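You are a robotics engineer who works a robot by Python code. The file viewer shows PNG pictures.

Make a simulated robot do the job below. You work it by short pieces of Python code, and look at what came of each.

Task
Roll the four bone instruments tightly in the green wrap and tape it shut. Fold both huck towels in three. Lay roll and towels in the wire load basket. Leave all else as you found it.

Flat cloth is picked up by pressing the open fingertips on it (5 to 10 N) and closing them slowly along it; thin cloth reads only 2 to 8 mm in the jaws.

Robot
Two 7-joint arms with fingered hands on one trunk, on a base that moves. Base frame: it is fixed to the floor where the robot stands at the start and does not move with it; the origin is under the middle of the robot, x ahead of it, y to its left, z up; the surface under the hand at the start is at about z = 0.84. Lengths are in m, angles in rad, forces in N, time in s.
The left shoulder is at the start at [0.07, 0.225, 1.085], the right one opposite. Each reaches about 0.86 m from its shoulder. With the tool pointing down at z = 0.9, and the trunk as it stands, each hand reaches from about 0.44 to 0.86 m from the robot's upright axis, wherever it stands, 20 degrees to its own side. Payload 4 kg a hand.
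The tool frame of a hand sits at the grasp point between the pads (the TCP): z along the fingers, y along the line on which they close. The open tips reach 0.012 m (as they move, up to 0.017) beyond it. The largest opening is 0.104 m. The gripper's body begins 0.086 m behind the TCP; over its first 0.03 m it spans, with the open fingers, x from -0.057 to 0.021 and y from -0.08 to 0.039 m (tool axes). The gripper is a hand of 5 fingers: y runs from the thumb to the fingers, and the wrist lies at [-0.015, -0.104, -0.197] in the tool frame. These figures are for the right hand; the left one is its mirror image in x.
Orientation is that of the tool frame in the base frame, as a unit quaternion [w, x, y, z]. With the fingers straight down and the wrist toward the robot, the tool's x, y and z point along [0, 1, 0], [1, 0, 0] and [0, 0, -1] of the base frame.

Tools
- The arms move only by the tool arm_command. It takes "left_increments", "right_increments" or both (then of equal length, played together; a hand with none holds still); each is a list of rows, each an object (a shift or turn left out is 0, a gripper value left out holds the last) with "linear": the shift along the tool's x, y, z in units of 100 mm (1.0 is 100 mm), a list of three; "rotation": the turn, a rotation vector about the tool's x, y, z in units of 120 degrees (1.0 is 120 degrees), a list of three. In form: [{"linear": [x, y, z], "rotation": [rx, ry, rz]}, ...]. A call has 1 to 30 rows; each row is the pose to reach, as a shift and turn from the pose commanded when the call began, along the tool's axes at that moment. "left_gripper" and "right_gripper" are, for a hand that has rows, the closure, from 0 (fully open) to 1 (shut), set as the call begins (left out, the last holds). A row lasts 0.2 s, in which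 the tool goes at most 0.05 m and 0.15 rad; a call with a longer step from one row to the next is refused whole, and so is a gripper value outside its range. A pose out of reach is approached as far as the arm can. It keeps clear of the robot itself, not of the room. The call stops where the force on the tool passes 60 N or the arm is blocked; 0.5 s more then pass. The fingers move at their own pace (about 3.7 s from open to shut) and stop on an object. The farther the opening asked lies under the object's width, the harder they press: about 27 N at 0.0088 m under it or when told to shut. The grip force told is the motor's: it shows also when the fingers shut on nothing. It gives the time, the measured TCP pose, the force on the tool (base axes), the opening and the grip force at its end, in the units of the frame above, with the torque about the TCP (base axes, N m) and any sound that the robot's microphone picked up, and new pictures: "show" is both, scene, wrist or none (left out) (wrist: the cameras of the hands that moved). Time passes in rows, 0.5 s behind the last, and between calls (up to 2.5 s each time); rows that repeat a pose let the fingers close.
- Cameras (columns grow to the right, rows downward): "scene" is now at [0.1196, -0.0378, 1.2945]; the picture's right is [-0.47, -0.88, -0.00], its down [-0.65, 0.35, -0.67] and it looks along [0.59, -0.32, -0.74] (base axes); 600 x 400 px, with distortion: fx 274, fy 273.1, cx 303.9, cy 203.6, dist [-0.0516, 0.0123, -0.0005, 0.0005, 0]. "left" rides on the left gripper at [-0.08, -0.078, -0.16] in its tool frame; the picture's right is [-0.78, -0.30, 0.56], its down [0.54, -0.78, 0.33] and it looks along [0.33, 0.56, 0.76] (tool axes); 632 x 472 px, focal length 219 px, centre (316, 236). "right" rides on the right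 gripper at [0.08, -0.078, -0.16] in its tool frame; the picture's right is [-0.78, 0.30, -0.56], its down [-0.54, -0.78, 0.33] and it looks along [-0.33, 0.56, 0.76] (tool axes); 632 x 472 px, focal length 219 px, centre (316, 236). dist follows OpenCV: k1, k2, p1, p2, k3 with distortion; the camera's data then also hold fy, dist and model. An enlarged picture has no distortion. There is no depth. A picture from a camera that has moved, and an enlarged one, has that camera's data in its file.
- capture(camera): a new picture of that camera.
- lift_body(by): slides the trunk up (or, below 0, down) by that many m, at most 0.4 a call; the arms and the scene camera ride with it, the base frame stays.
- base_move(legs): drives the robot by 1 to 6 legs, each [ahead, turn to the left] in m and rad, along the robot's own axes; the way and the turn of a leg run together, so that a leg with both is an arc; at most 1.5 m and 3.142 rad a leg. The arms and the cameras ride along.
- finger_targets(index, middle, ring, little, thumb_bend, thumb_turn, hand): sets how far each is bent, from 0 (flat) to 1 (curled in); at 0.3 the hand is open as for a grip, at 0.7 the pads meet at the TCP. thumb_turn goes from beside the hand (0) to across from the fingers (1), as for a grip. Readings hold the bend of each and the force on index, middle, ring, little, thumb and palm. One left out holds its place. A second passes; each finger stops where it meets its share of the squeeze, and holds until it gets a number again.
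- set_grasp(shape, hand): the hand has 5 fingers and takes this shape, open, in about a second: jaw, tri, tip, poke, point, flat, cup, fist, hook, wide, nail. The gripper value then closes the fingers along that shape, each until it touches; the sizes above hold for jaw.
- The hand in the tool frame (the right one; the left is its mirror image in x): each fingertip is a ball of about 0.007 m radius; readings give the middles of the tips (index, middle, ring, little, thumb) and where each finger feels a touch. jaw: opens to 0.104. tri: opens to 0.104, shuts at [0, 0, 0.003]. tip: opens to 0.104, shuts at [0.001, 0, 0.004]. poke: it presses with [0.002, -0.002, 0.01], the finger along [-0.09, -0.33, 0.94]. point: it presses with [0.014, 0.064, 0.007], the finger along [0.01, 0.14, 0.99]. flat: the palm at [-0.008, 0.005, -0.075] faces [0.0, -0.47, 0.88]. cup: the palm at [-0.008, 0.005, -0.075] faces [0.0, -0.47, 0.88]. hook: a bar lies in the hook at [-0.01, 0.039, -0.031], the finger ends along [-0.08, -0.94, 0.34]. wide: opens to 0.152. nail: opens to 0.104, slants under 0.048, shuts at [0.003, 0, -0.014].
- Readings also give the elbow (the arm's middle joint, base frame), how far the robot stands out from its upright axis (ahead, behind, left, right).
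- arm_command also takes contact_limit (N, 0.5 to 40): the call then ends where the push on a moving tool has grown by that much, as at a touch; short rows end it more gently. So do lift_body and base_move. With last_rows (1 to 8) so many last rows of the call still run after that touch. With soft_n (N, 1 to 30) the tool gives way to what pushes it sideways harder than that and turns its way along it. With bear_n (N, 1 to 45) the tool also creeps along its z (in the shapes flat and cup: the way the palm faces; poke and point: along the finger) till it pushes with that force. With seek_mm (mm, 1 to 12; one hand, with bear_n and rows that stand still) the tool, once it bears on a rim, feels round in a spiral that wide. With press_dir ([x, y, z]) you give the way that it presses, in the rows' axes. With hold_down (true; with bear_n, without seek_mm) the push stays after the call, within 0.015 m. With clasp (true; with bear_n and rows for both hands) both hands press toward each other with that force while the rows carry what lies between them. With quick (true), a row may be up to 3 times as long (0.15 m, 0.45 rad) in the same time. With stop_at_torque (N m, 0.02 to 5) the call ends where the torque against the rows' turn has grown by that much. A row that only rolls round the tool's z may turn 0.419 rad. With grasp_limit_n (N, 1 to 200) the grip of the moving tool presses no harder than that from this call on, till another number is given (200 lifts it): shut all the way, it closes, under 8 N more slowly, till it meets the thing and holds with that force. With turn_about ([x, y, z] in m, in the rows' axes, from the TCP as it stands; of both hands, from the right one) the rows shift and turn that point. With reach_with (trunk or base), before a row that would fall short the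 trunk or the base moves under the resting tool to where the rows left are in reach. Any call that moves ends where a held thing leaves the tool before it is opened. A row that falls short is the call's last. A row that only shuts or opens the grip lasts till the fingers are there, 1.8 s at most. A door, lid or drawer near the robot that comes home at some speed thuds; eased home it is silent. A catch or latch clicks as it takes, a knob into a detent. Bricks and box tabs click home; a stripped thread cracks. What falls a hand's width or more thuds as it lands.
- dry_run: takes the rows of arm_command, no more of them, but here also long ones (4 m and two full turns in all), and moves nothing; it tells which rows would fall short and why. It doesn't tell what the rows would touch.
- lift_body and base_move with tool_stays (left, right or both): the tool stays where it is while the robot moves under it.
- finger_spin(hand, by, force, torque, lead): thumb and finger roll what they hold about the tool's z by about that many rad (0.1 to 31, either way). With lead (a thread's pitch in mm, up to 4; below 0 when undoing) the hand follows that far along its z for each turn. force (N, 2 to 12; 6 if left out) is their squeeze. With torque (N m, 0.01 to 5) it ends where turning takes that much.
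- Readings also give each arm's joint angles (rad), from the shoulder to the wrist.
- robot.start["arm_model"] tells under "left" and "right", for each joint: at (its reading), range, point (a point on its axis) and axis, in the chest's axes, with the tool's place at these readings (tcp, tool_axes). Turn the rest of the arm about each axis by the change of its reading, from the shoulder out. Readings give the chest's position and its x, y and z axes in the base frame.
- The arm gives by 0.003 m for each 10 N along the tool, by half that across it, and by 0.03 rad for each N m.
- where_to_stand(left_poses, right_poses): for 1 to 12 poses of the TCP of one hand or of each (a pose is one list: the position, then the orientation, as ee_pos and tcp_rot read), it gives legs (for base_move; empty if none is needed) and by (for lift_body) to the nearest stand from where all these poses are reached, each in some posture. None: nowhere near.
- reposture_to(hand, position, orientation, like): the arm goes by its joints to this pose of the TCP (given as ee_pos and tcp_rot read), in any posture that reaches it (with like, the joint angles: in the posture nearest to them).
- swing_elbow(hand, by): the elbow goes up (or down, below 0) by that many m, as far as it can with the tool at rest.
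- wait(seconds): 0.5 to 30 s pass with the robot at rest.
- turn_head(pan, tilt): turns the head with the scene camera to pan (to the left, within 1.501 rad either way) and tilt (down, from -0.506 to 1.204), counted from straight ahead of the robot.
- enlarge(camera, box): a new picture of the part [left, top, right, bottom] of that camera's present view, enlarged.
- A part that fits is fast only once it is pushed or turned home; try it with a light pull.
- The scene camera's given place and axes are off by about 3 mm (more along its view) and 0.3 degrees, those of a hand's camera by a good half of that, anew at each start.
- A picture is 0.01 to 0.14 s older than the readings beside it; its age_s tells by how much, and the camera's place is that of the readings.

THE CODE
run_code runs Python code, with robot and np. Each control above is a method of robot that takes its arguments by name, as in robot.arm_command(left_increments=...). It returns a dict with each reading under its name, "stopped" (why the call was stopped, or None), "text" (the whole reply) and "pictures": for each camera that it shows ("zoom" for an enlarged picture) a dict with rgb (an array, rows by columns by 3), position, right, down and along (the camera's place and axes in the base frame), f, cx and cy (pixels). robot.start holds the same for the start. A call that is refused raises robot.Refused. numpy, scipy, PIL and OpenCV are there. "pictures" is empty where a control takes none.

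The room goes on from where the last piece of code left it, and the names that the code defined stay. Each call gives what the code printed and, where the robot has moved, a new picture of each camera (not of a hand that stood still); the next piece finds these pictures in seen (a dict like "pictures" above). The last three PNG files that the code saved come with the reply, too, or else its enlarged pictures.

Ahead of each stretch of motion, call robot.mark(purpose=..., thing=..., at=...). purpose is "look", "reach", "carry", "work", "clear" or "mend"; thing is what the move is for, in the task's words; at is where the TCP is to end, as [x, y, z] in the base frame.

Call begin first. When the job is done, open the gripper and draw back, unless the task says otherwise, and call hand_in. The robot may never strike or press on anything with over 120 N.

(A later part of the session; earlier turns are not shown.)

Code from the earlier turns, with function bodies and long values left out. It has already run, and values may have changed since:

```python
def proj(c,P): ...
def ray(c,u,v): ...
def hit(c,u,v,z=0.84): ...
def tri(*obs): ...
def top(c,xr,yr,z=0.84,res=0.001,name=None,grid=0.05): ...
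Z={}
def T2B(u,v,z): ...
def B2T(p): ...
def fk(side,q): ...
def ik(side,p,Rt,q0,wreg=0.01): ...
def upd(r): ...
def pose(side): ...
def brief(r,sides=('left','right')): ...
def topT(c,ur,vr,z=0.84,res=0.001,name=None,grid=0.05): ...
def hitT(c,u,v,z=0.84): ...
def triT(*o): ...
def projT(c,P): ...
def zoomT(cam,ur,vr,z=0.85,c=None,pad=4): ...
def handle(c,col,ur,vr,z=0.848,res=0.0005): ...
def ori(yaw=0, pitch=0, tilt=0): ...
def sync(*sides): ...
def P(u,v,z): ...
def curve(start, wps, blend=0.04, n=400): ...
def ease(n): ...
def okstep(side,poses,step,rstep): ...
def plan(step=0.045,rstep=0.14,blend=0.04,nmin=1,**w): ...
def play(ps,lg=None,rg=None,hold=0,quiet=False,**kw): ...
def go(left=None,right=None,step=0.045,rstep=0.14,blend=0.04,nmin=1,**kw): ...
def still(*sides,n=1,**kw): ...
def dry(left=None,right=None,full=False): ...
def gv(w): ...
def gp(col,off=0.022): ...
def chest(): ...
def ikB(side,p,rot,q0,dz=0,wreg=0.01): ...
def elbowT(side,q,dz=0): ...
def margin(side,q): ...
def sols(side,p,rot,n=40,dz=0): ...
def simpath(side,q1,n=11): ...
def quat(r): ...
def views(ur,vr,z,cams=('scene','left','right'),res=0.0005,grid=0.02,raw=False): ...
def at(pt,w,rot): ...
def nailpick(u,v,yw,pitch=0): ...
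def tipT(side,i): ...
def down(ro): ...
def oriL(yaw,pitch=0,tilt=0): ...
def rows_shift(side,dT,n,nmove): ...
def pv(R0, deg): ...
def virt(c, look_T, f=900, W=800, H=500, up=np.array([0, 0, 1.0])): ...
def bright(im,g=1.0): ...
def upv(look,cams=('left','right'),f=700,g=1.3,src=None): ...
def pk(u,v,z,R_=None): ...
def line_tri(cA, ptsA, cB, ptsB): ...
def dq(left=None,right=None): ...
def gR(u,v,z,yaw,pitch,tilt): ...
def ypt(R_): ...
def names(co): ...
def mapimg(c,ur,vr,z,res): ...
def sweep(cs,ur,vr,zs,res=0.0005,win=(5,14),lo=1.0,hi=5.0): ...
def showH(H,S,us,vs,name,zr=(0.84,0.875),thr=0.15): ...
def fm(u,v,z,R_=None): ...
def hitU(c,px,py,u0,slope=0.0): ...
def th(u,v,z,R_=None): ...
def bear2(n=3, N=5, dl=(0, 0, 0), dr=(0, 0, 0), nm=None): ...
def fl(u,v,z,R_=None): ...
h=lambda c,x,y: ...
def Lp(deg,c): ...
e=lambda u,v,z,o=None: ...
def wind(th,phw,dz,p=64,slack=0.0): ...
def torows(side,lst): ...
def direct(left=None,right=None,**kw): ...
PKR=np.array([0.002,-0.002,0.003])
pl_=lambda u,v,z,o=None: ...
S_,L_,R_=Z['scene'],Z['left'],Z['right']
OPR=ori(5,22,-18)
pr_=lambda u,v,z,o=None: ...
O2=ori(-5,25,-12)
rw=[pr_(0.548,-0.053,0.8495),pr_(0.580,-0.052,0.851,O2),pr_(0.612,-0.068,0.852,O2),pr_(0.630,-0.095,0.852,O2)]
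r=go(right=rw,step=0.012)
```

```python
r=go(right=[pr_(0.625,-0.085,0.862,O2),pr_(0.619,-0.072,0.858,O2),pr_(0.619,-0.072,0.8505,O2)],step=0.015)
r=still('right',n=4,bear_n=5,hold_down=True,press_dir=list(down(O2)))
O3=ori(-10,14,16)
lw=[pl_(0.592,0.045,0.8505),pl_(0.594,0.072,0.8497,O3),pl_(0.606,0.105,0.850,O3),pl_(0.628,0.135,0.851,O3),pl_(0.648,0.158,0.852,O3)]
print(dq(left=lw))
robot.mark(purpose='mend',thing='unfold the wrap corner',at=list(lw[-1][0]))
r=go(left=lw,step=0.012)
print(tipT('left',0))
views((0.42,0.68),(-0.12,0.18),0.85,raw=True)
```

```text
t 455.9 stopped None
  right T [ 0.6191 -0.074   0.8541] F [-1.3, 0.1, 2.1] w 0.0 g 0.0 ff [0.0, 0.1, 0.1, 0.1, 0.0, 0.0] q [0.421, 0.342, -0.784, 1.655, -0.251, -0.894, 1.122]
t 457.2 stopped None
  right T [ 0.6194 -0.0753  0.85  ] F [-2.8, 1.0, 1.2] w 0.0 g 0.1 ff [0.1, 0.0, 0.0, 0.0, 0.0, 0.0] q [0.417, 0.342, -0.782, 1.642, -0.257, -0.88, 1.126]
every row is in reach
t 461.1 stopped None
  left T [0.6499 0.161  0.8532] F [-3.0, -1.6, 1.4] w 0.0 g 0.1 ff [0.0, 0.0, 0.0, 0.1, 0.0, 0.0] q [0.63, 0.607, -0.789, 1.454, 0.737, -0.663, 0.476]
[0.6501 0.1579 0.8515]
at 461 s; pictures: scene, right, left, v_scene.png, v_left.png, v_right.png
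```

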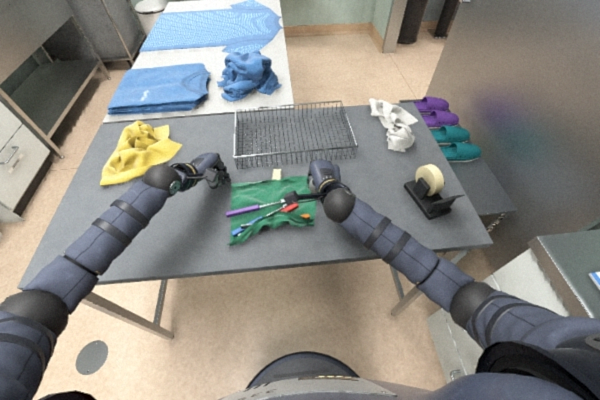

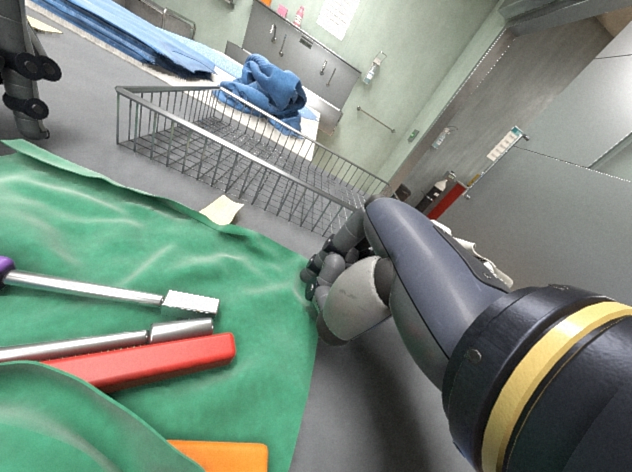

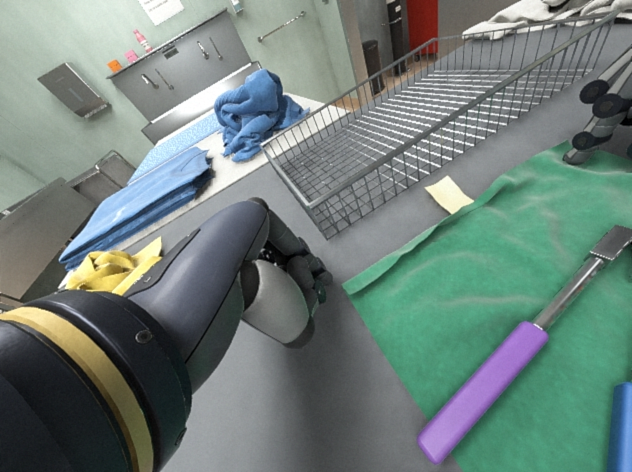

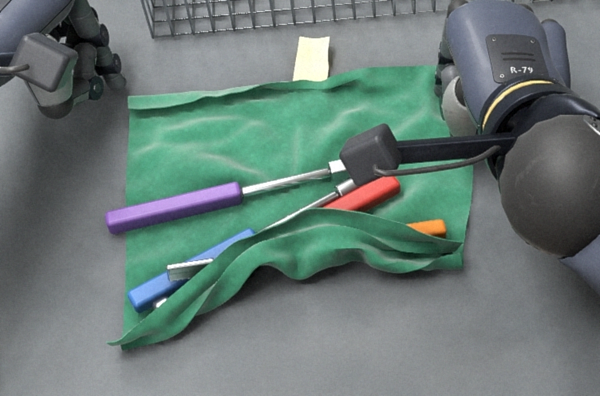

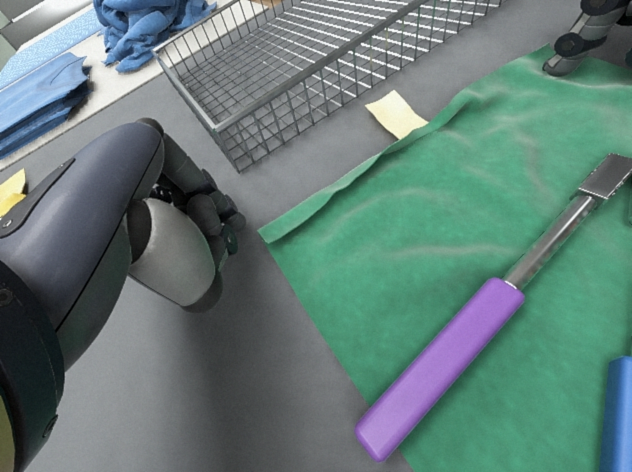

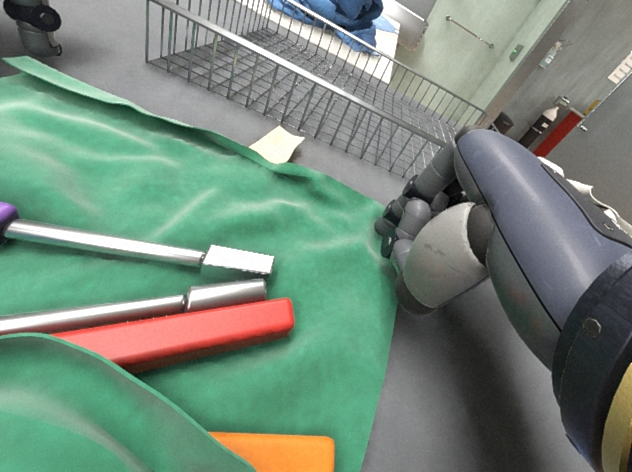

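```python
topT(Z['scene'],(0.40,0.70),(-0.12,0.19),z=0.845,res=0.0004,name='t_scene.png',grid=0.02)
S_=Z['scene']
for n,p in dict(TL=(128,97),TR=(436,66),FL=(122,350),FLc=(108,344),FR=(463,268),FRc=(462,243),midR=(474,160),midL=(125,220)).items(): print(n,np.round(hitT(S_,*p,0.843),4))
```

```text
TL [0.6377 0.1459 0.843 ]
TR [ 0.6441 -0.0718  0.843 ]
FL [0.4398 0.1393 0.843 ]
FLc [0.4447 0.1479 0.843 ]
FR [ 0.4753 -0.07    0.843 ]
FRc [ 0.4937 -0.0717  0.843 ]
midR [ 0.5582 -0.0879  0.843 ]
midL [0.5336 0.1425 0.843 ]
at 461 s; pictures: t_scene.png
```

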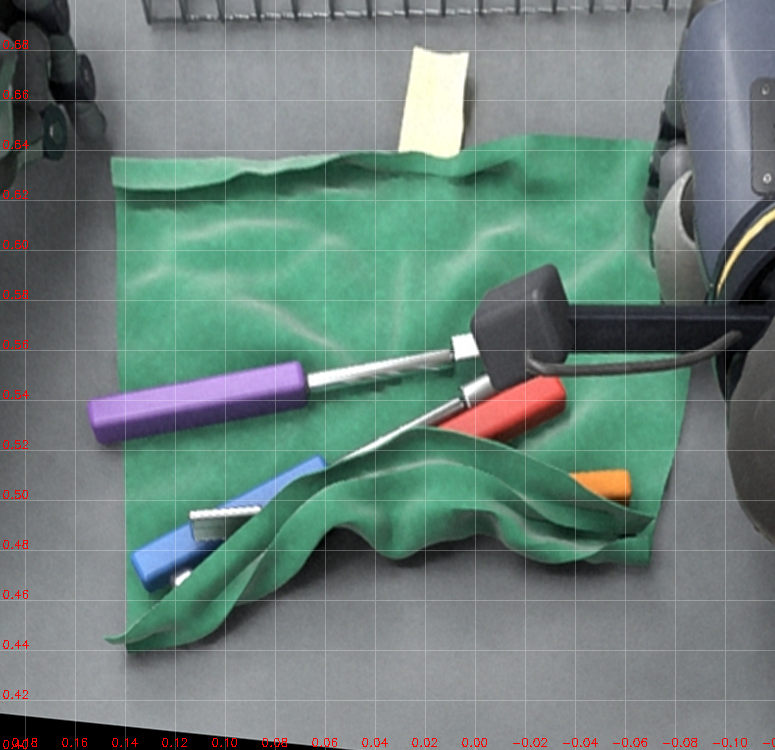

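```python
O3=ori(-10,8,16)
pe=triT((Z['scene'],112,222),(Z['left'],370,442)); print(pe)
lw=[pl_(0.60,0.178,0.868,O3),pl_(0.532,0.175,0.862,O3),pl_(0.531,0.168,0.8515,O3)]
robot.mark(purpose='mend',thing='push the purple instrument into the wrap',at=list(pl_(0.543,0.124,0.8515,O3)[0]))
r=go(left=lw,step=0.035)
r=go(left=[pl_(0.543,0.123,0.8515,O3)],step=0.008,contact_limit=8)
views((0.42,0.68),(-0.12,0.18),0.85,raw=True,cams=('scene','right'))
```

```text
(array([0.5313, 0.153 , 0.8441]), array([0.0026, 0.0026]))
t 462.9 stopped None
  left T [0.5327 0.1698 0.8536] F [-1.4, -2.2, 0.2] w 0.0 g 0.1 ff [0.0, 0.1, 0.0, 0.1, 0.0, 0.1] q [0.394, 0.812, -0.738, 1.887, 0.586, -0.812, 0.733]
t 465.4 stopped None
  left T [0.5455 0.126  0.8537] F [-2.1, -0.4, -0.1] w 0.0 g 0.0 ff [0.1, 0.0, 0.0, 0.0, 0.0, 0.0] q [0.447, 0.681, -0.77, 1.843, 0.518, -0.89, 0.757]
at 465 s; pictures: scene, left, v_scene.png, v_right.png
```

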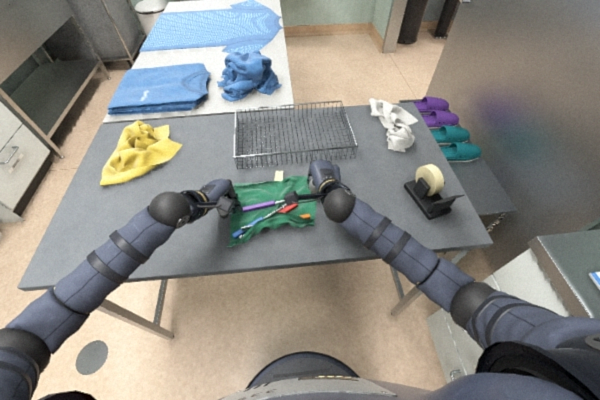

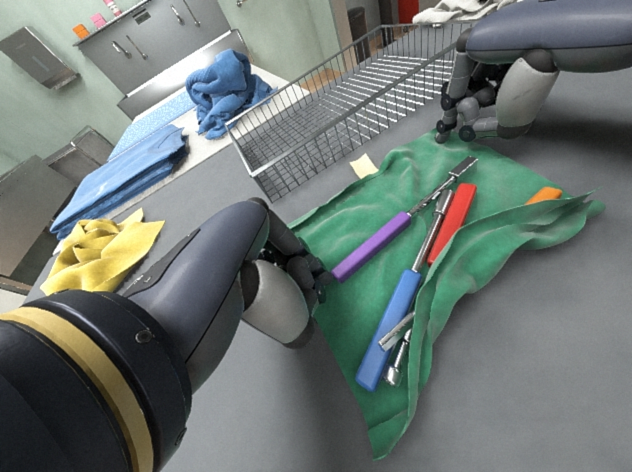

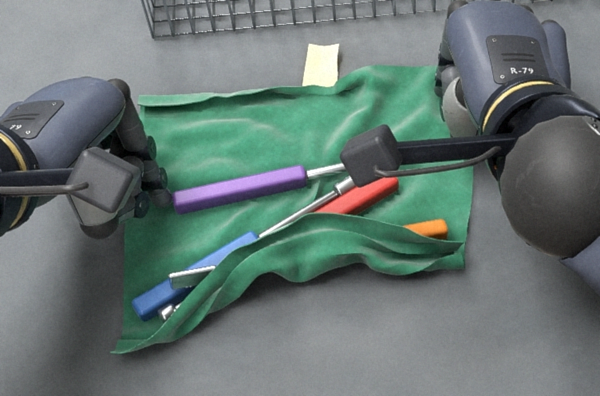

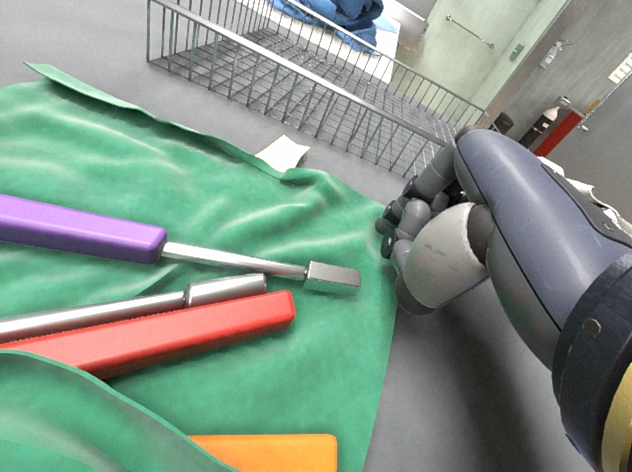

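```python
Lc_=seen['left']
be=hitT(Lc_,365,387,0.85); be2=hitT(Z['scene'],135,312,0.85); rh=hitT(Lc_,392,380,0.848); print(be,be2,rh)
lw=[pl_(0.535,0.135,0.868,O3),pl_(0.475,0.155,0.872,O3),pl_(0.461,0.146,0.858,O3),pl_(0.463,0.143,0.8515,O3)]
robot.mark(purpose='mend',thing='push the blue instrument into the wrap',at=list(pl_(0.495,0.112,0.8515,O3)[0]))
print(dq(left=lw))
r=go(left=lw,step=0.03)
r=go(left=[pl_(0.492,0.113,0.8515,O3)],step=0.008,contact_limit=8)
views((0.42,0.68),(-0.12,0.18),0.85,raw=True,cams=('scene','right'))
```

```text
[0.4619 0.1355 0.85  ] [0.4608 0.1313 0.85  ] [0.4577 0.1188 0.848 ]
every row is in reach
t 467.0 stopped None
  left T [0.4648 0.1446 0.8542] F [-2.8, 0.4, 2.2] w 0.0 g 0.0 ff [0.3, 0.0, 0.1, 0.0, 0.0, 0.0] q [0.232, 0.841, -0.723, 2.105, 0.403, -0.881, 0.892]
t 469.2 stopped None
  left T [0.4941 0.1157 0.8539] F [-2.7, -0.9, 0.1] w 0.0 g 0.0 ff [0.2, 0.0, 0.0, 0.1, 0.0, 0.0] q [0.328, 0.717, -0.761, 2.012, 0.398, -0.937, 0.859]
at 469 s; pictures: scene, left, v_scene.png, v_right.png
```

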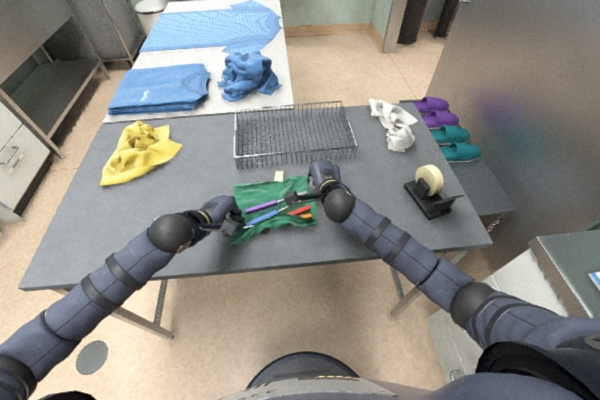

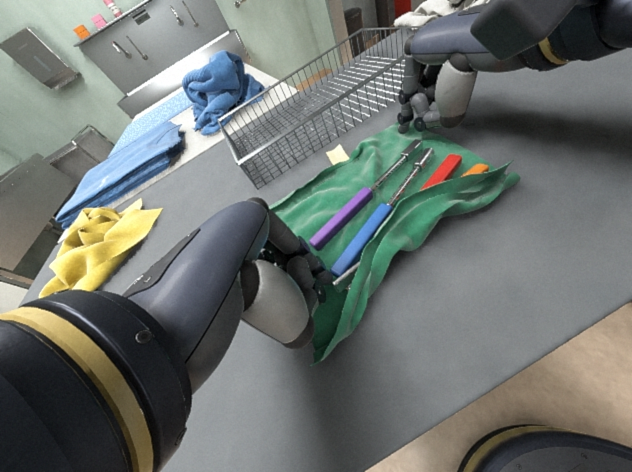

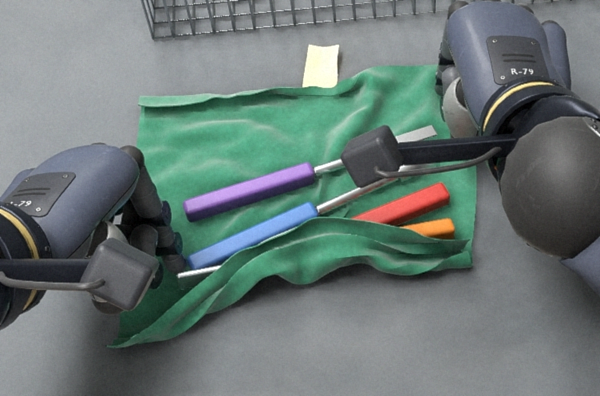

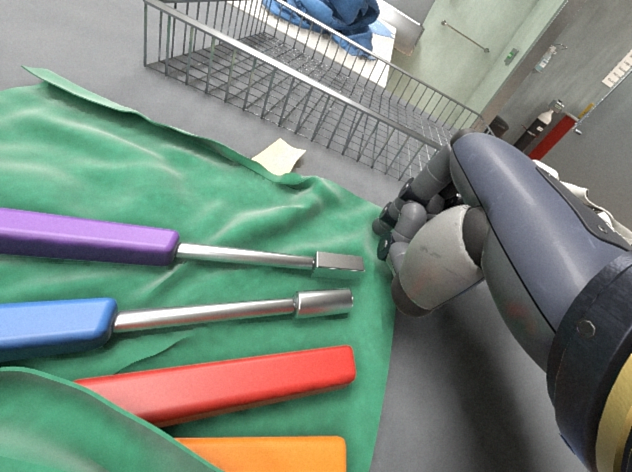

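```python
sync()
OLF=ori(8,12,24); ORF=ori(0,12,-24)
lw=[pl_(0.487,0.122,0.875,O3),(P(0.47,0.135,0.925),OLF)]
rw=[pr_(0.615,-0.074,0.875,O2),(P(0.495,-0.085,0.93),ORF)]
print(dq(left=lw,right=rw))
robot.mark(purpose='reach',thing='near edge of the wrap',at=list(lw[-1][0]))
r=go(left=lw,right=rw,step=0.04)
upd(robot.set_grasp(shape='jaw',hand='left')); upd(robot.set_grasp(shape='jaw',hand='right')); sync()
views((0.42,0.62),(-0.11,0.17),0.855,raw=True)
```

```text
every row is in reach
t 470.9 stopped None
  left T [0.4703 0.1355 0.9253] F [-2.6, 0.2, 0.3] w 0.0 g 0.0 ff [0.1, 0.1, 0.0, 0.1, 0.0, 0.1] q [0.168, 0.74, -0.59, 2.299, 0.18, -1.127, 1.196]
  right T [ 0.495  -0.0839  0.9279] F [-1.3, 2.2, -1.8] w 0.0 g 0.1 ff [0.0, 0.0, 0.0, 0.0, 0.0, 0.0] q [0.321, 0.618, -0.681, 2.178, 0.269, -1.121, 1.061]
at 474 s; pictures: scene, right, left, v_scene.png, v_left.png, v_right.png
```

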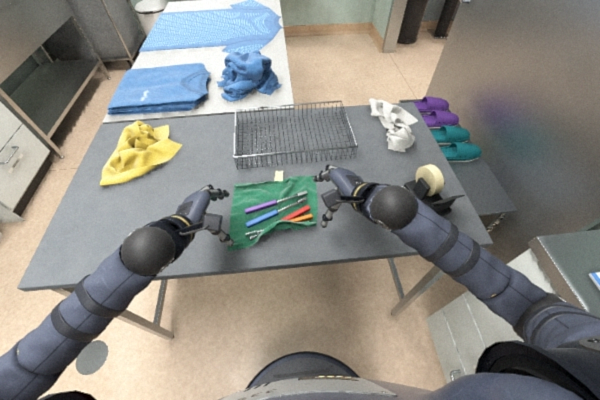

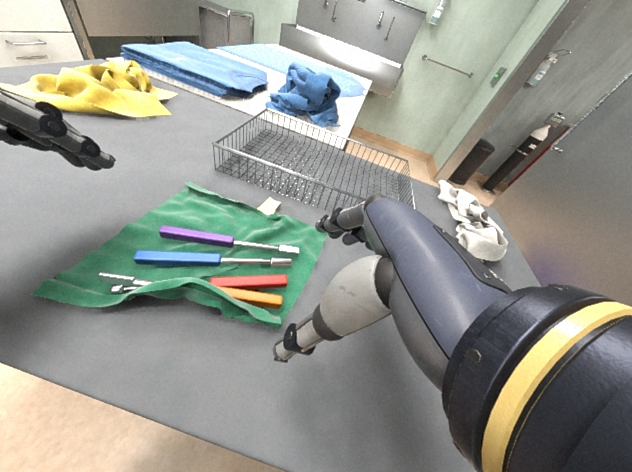

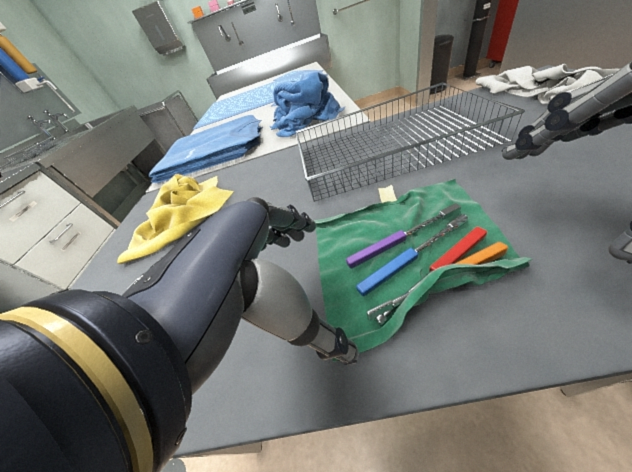

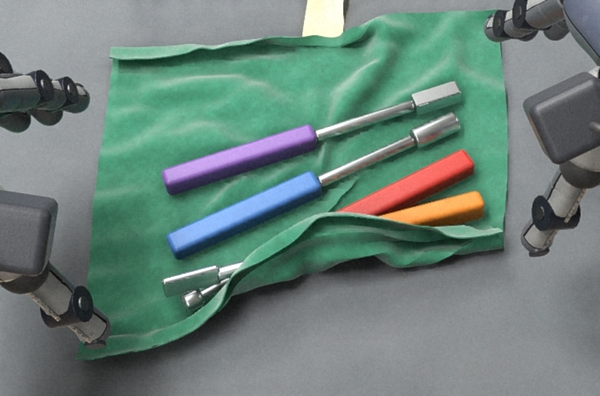

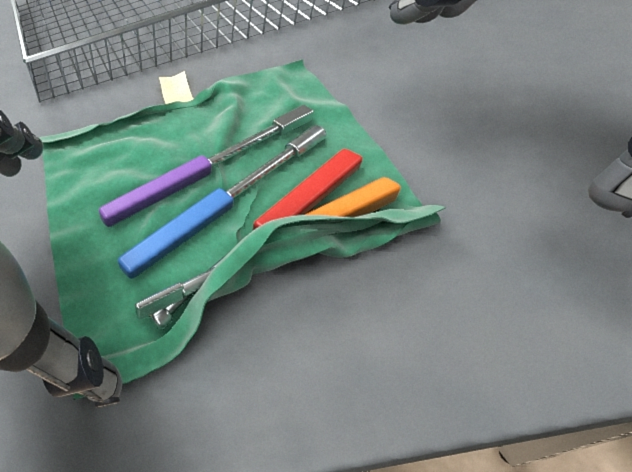

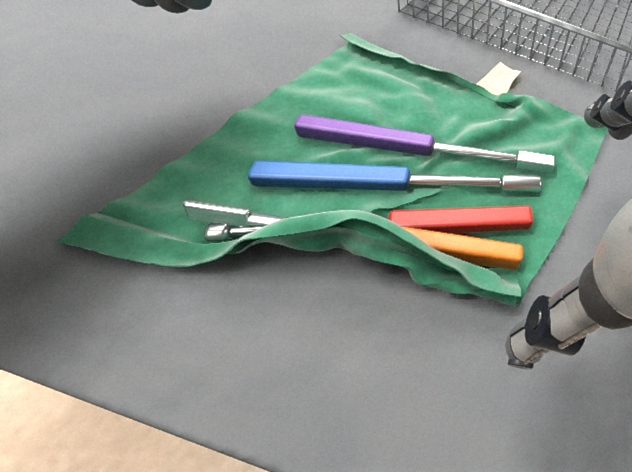

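```python
topT(Z['scene'],(0.40,0.68),(-0.11,0.17),z=0.846,res=0.0004,name='t_scene.png',grid=0.02)
views((0.46,0.53),(-0.09,0.02),0.855,raw=True,cams=('left','right'))
```

```text
at 477 s; pictures: t_scene.png, v_left.png, v_right.png
```

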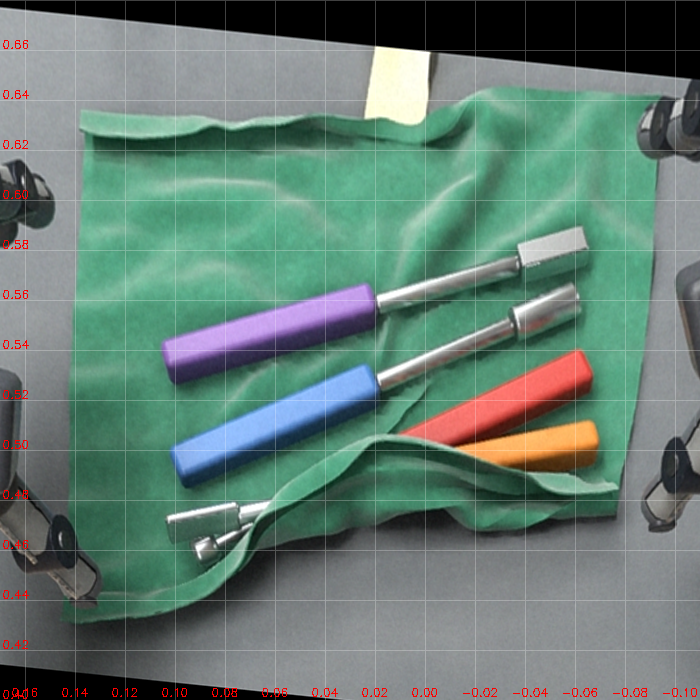

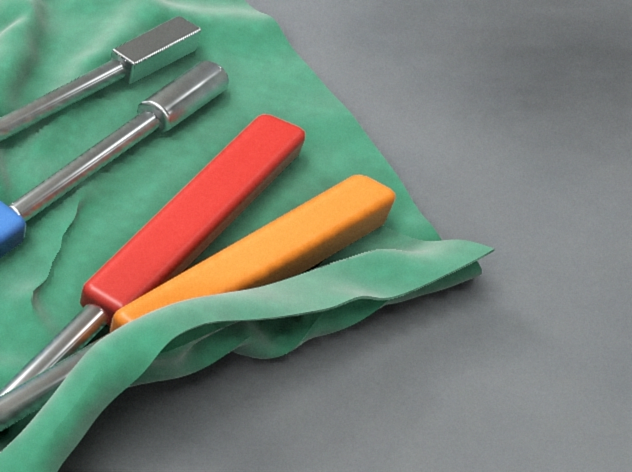

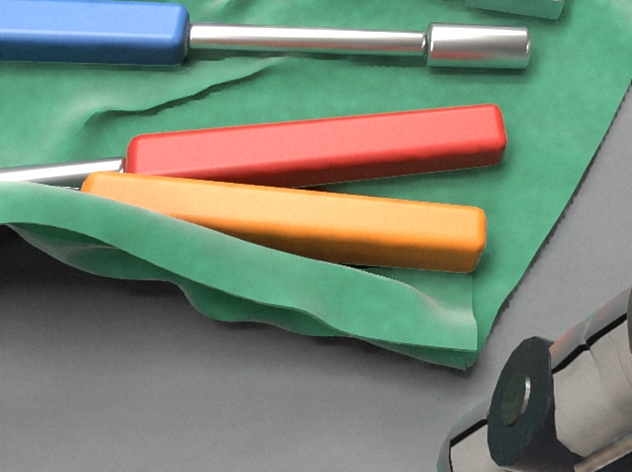

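```python
sync()
OLp2=ori(-10,8,22); OR2=ori(4,1.5,-3)
lw=[(P(0.56,0.09,0.915),OLp2),(P(0.603,0.052,0.885),OLp2),(P(0.606,0.048,0.860),OLp2)]
rw=[(P(0.525,-0.055,0.905),OR2),(P(0.541,-0.043,0.88),OR2),(P(0.541,-0.043,0.864),OR2)]
print(dq(left=lw,right=rw))
robot.mark(purpose='mend',thing='gather the instruments and smooth the wrap',at=list(rw[-1][0]))
r=go(left=[lw[0]],right=[rw[0]],step=0.012,lg=1.0,grasp_limit_n=8)
r=go(left=lw[1:],right=rw[1:],step=0.015)
print([np.round(tipT('left',i),4) for i in range(5)])
print([np.round(tipT('right',i),4) for i in range(5)])
views((0.44,0.66),(-0.11,0.15),0.855,raw=True)
```

```text
every row is in reach
t 481.6 stopped None
  left T [0.5606 0.0904 0.915 ] F [-2.7, 0.1, 1.0] w 0.0344 g 0.1 ff [0.1, 0.0, 0.0, 0.1, 0.0, 0.0] q [0.55, 0.627, -0.737, 1.871, 0.639, -0.981, 0.77]
  right T [ 0.5251 -0.0551  0.9043] F [-4.4, -1.6, 0.4] w 0.1032 g 0.0 ff [0.0, 0.1, 0.1, 0.0, 0.1, 0.1] q [0.618, 0.377, -0.878, 1.923, 0.248, -1.532, 0.901]
t 483.8 stopped None
  left T [0.6055 0.0485 0.8597] F [-3.3, 1.8, 0.2] w 0.0 g 8.6 ff [0.0, 0.0, 0.1, 0.0, 0.1, 0.0] q [0.609, 0.447, -0.826, 1.576, 0.565, -0.852, 0.717]
  right T [ 0.5406 -0.0429  0.8647] F [-1.4, 0.0, 2.0] w 0.1032 g 0.1 ff [0.0, 0.0, 0.0, 0.0, 0.0, 0.1] q [0.597, 0.339, -0.909, 1.791, 0.202, -1.408, 0.894]
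[array([0.6076, 0.0407, 0.8591]), array([0.6099, 0.056 , 0.8521]), array([0.613 , 0.0733, 0.8482]), array([0.6173, 0.092 , 0.8565]), array([0.6001, 0.0489, 0.8562])]
[array([ 0.5959, -0.0329,  0.8622]), array([ 0.6001, -0.0494,  0.8618]), array([ 0.6028, -0.0656,  0.865 ]), array([ 0.5992, -0.0824,  0.8826]), array([ 0.4821, -0.0476,  0.8617])]
at 485 s; pictures: scene, right, left, v_scene.png, v_left.png, v_right.png
```

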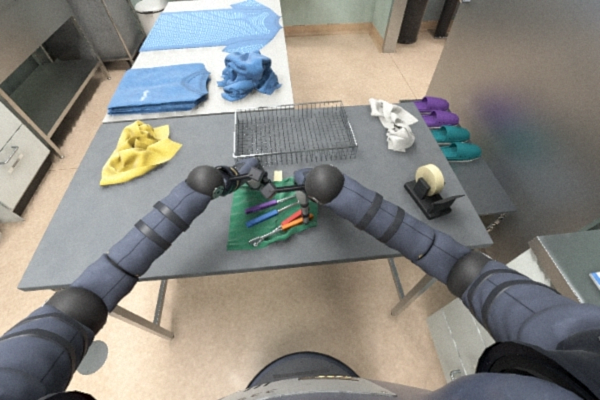

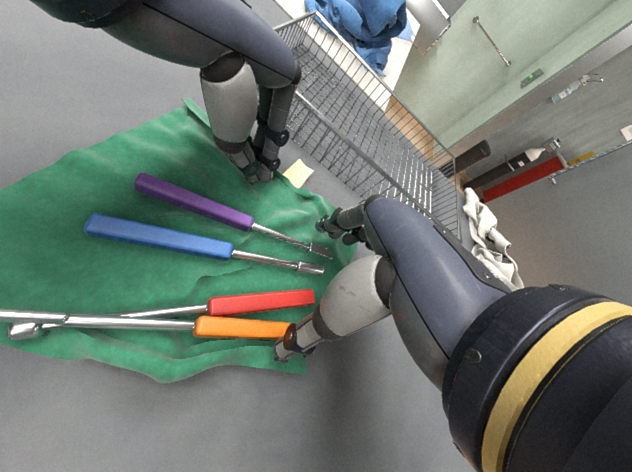

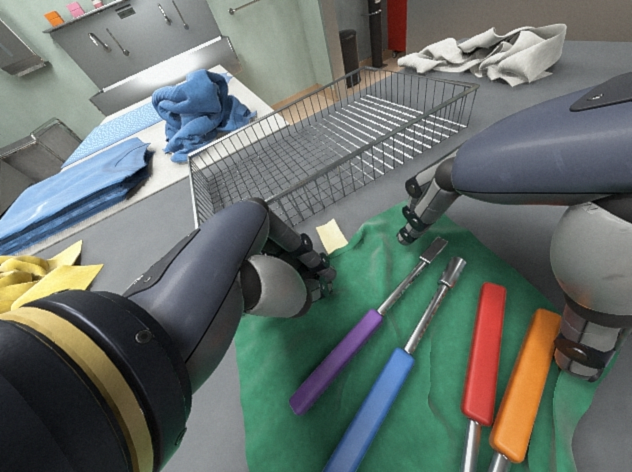

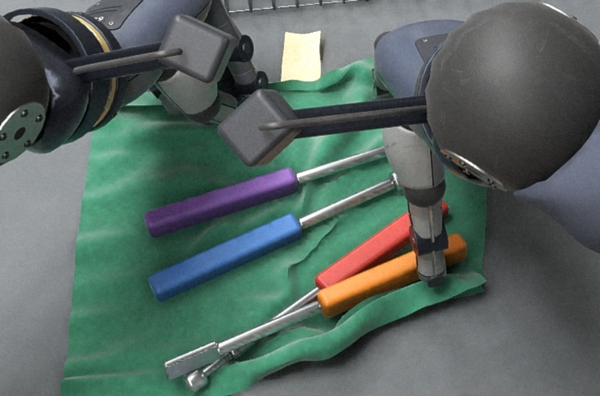

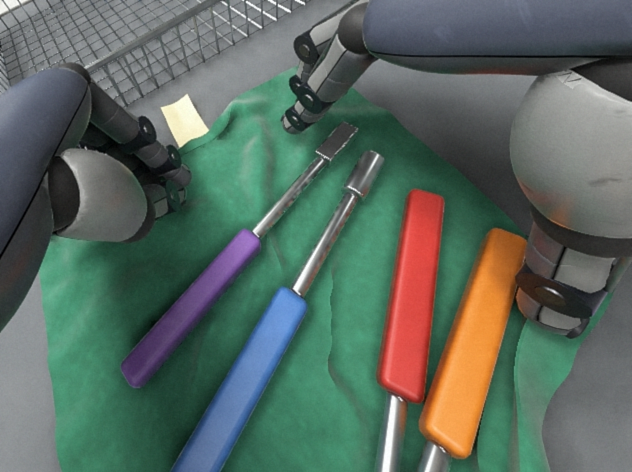

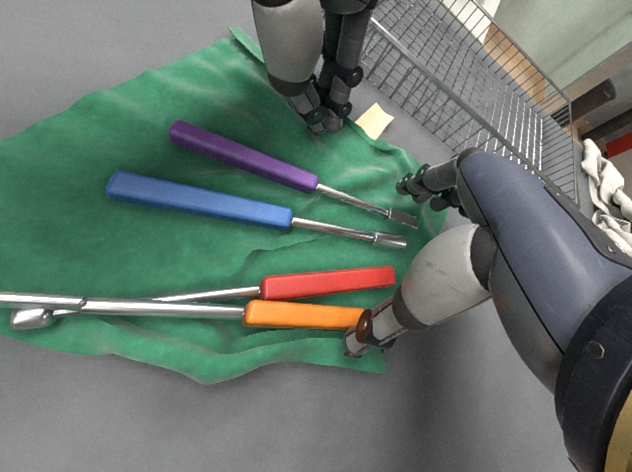

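```python
topT(Z['left'],(0.42,0.66),(-0.11,0.15),z=0.847,res=0.0004,name='t_left.png',grid=0.02)
topT(seen['right'],(0.40,0.66),(-0.11,0.17),z=0.845,res=0.0004,name='t_right.png',grid=0.02)
```

```text
at 485 s; pictures: t_left.png, t_right.png
```

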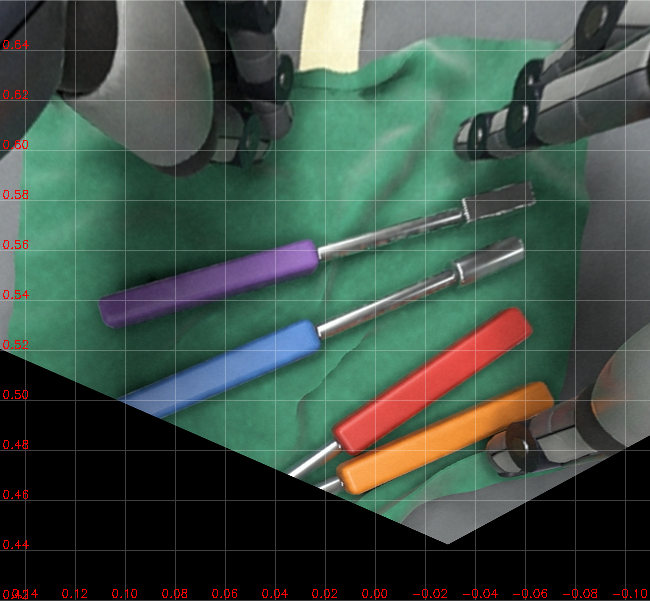

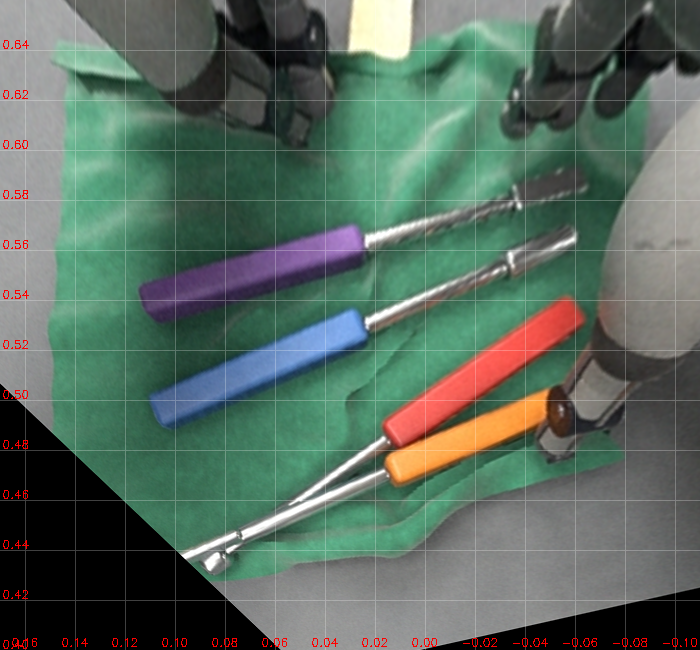

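```python
r=still('left',n=4,bear_n=6,hold_down=True,press_dir=list(down(OLp2)))
OR2=ori(4,0.8,-2)
r=go(right=[(P(0.537,-0.043,0.858),OR2),(P(0.536,-0.043,0.8535),OR2)],step=0.006)
print([np.round(tipT('right',i),4) for i in range(5)])
r=go(right=[(P(0.520,-0.044,0.8530),OR2),(P(0.498,-0.046,0.8522),OR2)],step=0.008)
print([np.round(tipT('right',i),4) for i in range(5)])
views((0.40,0.66),(-0.11,0.16),0.85,raw=True)
```

```text
t 488.2 stopped None
  left T [0.6067 0.0477 0.8587] F [-1.1, 0.9, 5.8] w 0.0 g 8.2 ff [0.0, 0.0, 4.3, 0.0, 0.0, 0.1] q [0.614, 0.442, -0.827, 1.564, 0.571, -0.853, 0.712]
t 489.1 stopped None
  right T [ 0.5356 -0.0428  0.8537] F [-1.5, 0.7, -0.1] w 0.1032 g 0.0 ff [0.0, 0.0, 0.1, 0.0, 0.0, 0.1] q [0.586, 0.342, -0.935, 1.782, 0.182, -1.396, 0.922]
[array([ 0.5911, -0.0333,  0.851 ]), array([ 0.5951, -0.0499,  0.8508]), array([ 0.5977, -0.066 ,  0.8541]), array([ 0.5939, -0.0826,  0.8719]), array([ 0.476 , -0.0472,  0.8502])]
t 491.1 stopped None
  right T [ 0.4985 -0.046   0.8523] F [0.9, 0.3, -3.3] w 0.1032 g 0.0 ff [0.2, 0.0, 0.0, 0.1, 0.1, 0.0] q [0.522, 0.377, -0.949, 1.904, 0.141, -1.461, 0.953]
[array([ 0.554 , -0.0366,  0.8491]), array([ 0.5579, -0.0532,  0.8489]), array([ 0.5606, -0.0693,  0.8524]), array([ 0.5569, -0.0858,  0.8703]), array([ 0.4388, -0.0504,  0.8493])]
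at 492 s; pictures: scene, right, v_scene.png, v_left.png, v_right.png
```

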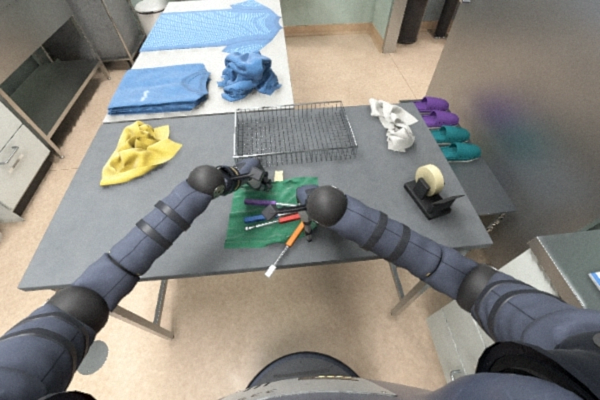

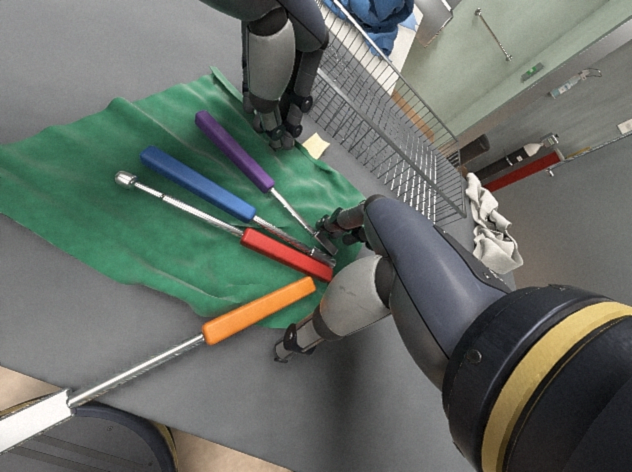

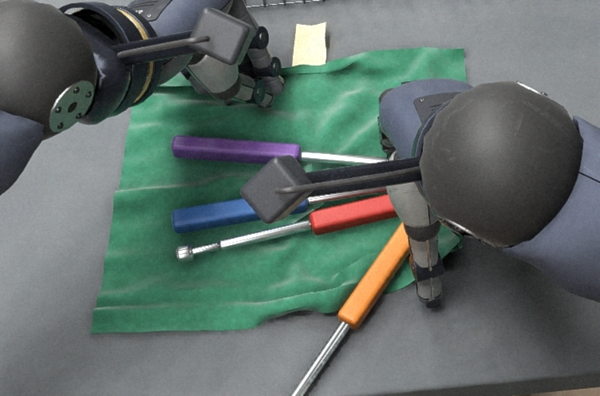

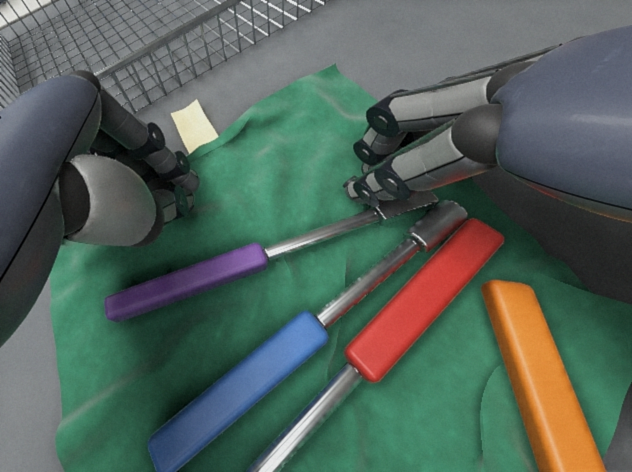

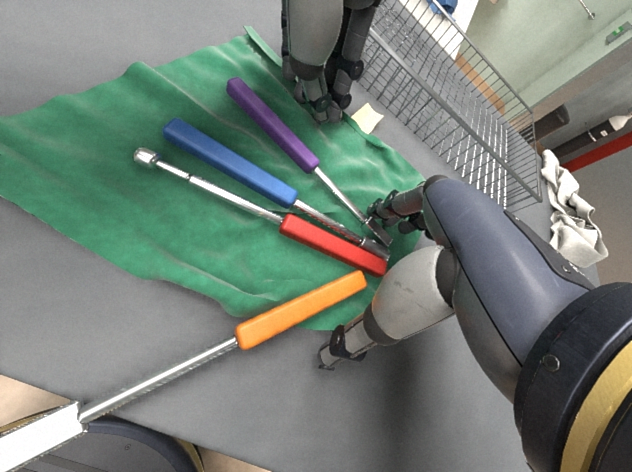

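```python
A=robot.capture(camera='scene')['pictures']['scene']; B=robot.capture(camera='right')['pictures']['right']
import cv2
def omask(c):
    h=cv2.cvtColor(c['rgb'],cv2.COLOR_RGB2HSV)
    return (h[...,0]>8)&(h[...,0]<20)&(h[...,1]>170)&(h[...,2]>150)
def opose(c,z=0.852):
    m=omask(c).astype(np.uint8); n,lab,st,_=cv2.connectedComponentsWithStats(m); k=1+np.argmax(st[1:,4])
    ys,xs=np.nonzero(lab==k); idx=np.linspace(0,len(xs)-1,300).astype(int)
    pts=np.array([hitT(c,xs[i],ys[i],z) for i in idx])[:,:2]; mu=pts.mean(0); w,vv=np.linalg.eigh(np.cov((pts-mu).T)); d=vv[:,1]*np.sign(vv[1,1]); t=(pts-mu)@d
    return np.round(mu+d*t.min(),4),np.round(mu+d*t.max(),4),round(float(np.degrees(np.arctan2(-d[0],d[1]))),1)
print(opose(seen['right'])); print(opose(Z['right'])); print(opose(B))
topT(A,(0.30,0.66),(-0.13,0.17),z=0.848,res=0.0006,name='t_scene.png',grid=0.02)
```

```text
(array([ 0.4956, -0.0505]), array([0.4244, 0.0037]), 52.7)
(array([ 0.4949, -0.0514]), array([0.424 , 0.0031]), 52.4)
(array([ 0.4948, -0.0505]), array([0.4231, 0.0014]), 54.0)
at 495 s; pictures: t_scene.png
```

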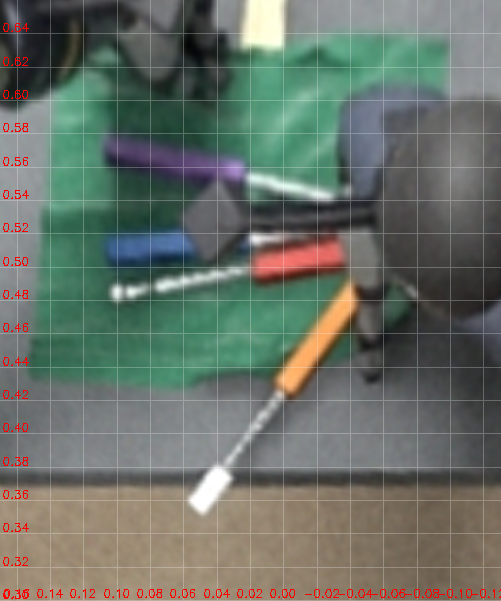

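```python
import dis
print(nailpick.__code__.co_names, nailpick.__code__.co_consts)
print([ (i.opname,i.argrepr) for i in dis.get_instructions(nailpick) if i.opname.startswith(('LOAD_','KW')) ][:140])
```

```text
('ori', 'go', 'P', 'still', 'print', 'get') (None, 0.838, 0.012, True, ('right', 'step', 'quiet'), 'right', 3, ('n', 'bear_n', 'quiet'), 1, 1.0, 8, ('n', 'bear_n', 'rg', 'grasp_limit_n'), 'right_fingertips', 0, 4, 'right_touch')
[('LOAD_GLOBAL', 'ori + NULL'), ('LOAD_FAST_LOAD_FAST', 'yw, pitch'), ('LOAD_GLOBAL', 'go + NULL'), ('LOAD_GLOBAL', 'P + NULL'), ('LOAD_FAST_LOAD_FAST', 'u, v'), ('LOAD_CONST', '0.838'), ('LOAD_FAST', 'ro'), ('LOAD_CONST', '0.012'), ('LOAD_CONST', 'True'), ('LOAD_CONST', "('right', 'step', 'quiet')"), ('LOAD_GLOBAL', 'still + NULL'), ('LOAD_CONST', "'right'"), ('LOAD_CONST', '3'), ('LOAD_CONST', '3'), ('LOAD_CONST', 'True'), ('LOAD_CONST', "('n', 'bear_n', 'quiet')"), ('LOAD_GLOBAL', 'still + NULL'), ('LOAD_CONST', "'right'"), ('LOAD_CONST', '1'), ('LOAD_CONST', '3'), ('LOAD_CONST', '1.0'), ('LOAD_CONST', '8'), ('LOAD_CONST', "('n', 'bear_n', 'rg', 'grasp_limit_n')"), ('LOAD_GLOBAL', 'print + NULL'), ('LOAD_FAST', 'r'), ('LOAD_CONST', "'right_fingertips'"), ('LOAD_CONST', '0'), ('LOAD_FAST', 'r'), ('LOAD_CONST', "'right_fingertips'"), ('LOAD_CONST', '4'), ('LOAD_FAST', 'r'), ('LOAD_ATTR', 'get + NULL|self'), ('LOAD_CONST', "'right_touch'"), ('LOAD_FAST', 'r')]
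at 495 s; pictures: none, as the robot has not moved
```

```python
robot.mark(purpose='mend',thing='fetch the orange instrument back',at=list(P(0.432,-0.005,0.838)))
r=go(right=[(P(0.500,-0.046,0.875),OR2),(P(0.46,-0.025,0.895),ori(35,0,0))],step=0.04,rg=gv(0.09))
upd(robot.set_grasp(shape='nail',hand='right')); sync()
B=robot.capture(camera='right')['pictures']['right']; a,b,yw=opose(B); print(a,b,yw)
d=(b-a)/np.linalg.norm(b-a); gp=b-0.014*d; print(gp)
ON=ori(yw,0,0)
print(dq(right=[(P(gp[0],gp[1],0.862),ON)]))
r=go(right=[(P(gp[0],gp[1],0.862),ON)],step=0.006,rg=gv(0.028))
r=still('right',n=1,rg=gv(0.028))
print([np.round(tipT('right',i),4) for i in (0,4)])
B=robot.capture(camera='right')['pictures']['right']; print(opose(B))
views((0.36,0.52),(-0.08,0.08),0.85,raw=True,cams=('scene','right'))
```

```text
t 496.2 stopped None
  right T [ 0.4599 -0.0258  0.8944] F [-0.1, -0.7, -2.2] w 0.0888 g 0.0 ff [0.0, 0.1, 0.1, 0.0, 0.0, 0.1] q [0.632, 0.494, -0.991, 2.046, 0.506, -1.347, 0.539]
[ 0.4949 -0.0474] [0.4215 0.0004] 56.9
[ 0.4332 -0.0072]
every row is in reach
t 500.0 stopped None
  right T [ 0.4325 -0.007   0.8621] F [0.8, 0.1, 1.1] w 0.028 g 0.0 ff [0.0, 0.1, 0.1, 0.0, 0.0, 0.0] q [0.648, 0.531, -1.077, 1.977, 0.728, -1.148, 0.176]
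t 500.5 stopped None
  right T [ 0.4341 -0.0073  0.8621] F [-0.5, 0.5, -0.2] w 0.028 g 0.0 ff [0.0, 0.1, 0.1, 0.1, 0.0, 0.0] q [0.648, 0.531, -1.077, 1.976, 0.721, -1.143, 0.175]
[array([0.4434, 0.0113, 0.8766]), array([ 0.4213, -0.0242,  0.8767])]
(array([ 0.4382, -0.0119]), array([0.4262, 0.0021]), 40.6)
at 502 s; pictures: scene, right, v_scene.png, v_right.png
```

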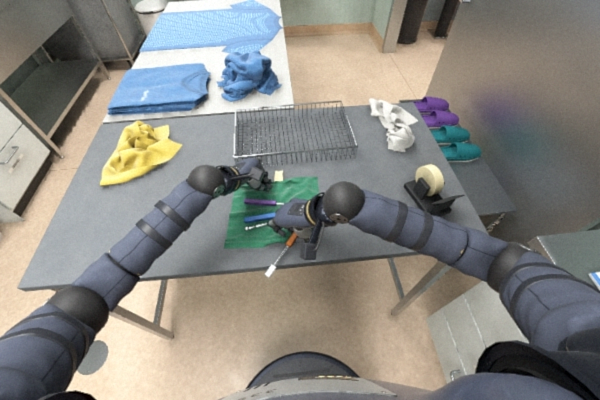

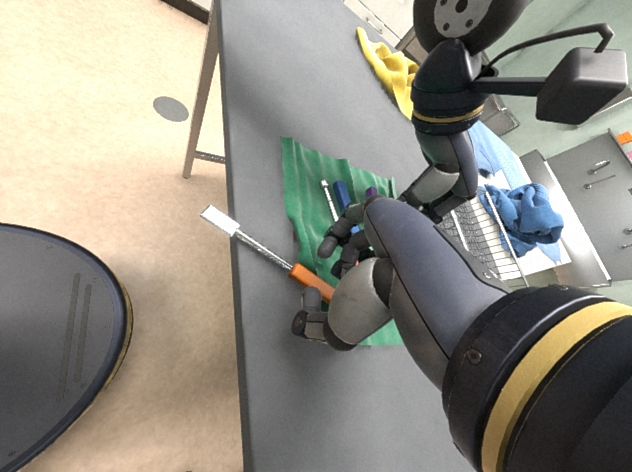

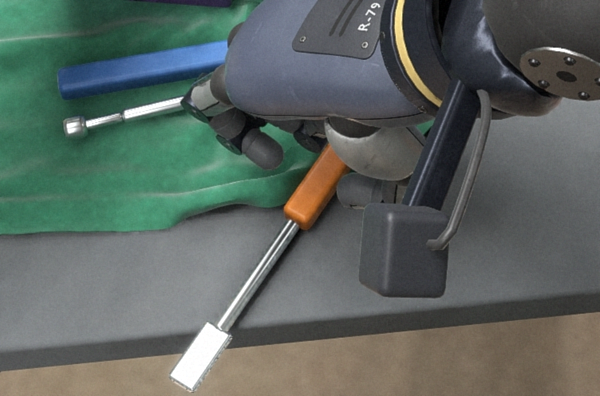

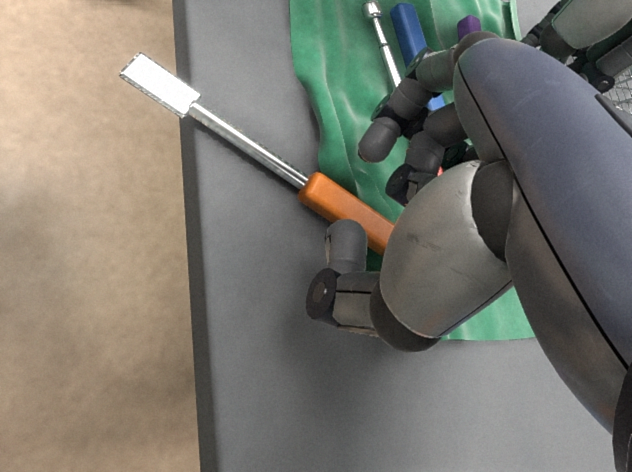

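```python
he=triT((Z['scene'],294,213),(Z['right'],308,186)); bl=triT((Z['scene'],214,335),(Z['right'],190,103)); print(he,bl)
d=(he[0]-bl[0])[:2]; d/=np.linalg.norm(d); yw=np.degrees(np.arctan2(d[0],-d[1])); print(yw)
gp=he[0][:2]+0.015*d; print(gp)
nailpick(gp[0],gp[1],yw)
ON=ori(yw,0,0); sync()
r=go(right=[(P(gp[0],gp[1],0.856),ON)],step=0.008)
views((0.34,0.52),(-0.08,0.08),0.86,raw=True,cams=('scene','right'))
```

```text
(array([ 0.4183, -0.0002,  0.8632]), array([0.0013, 0.0013])) (array([0.3736, 0.0375, 0.8524]), array([0.0017, 0.0017]))
49.8202243843886
[ 0.4297 -0.0099]
t 507.6 stopped None
  right T [ 0.4287 -0.0094  0.8356] F [-0.8, -0.4, 3.3] w 0.0092 g 7.5 ff [8.2, 0.1, 0.0, 0.0, 8.6, 0.1] q [0.562, 0.518, -1.075, 1.97, 0.567, -1.133, 0.3]
[0.0032, 0.011, -0.0124] [0.003, -0.0142, -0.0153] [[0.0001, 0.0067, -0.0092], None, None, None, [0.004, -0.0083, -0.0139]]
t 509.0 stopped None
  right T [ 0.4302 -0.0105  0.8543] F [-1.0, 2.1, -2.1] w 0.0084 g 7.8 ff [7.9, 0.0, 0.0, 0.0, 7.9, 0.0] q [0.59, 0.52, -1.059, 2.004, 0.595, -1.182, 0.311]
at 510 s; pictures: scene, right, v_scene.png, v_right.png
```

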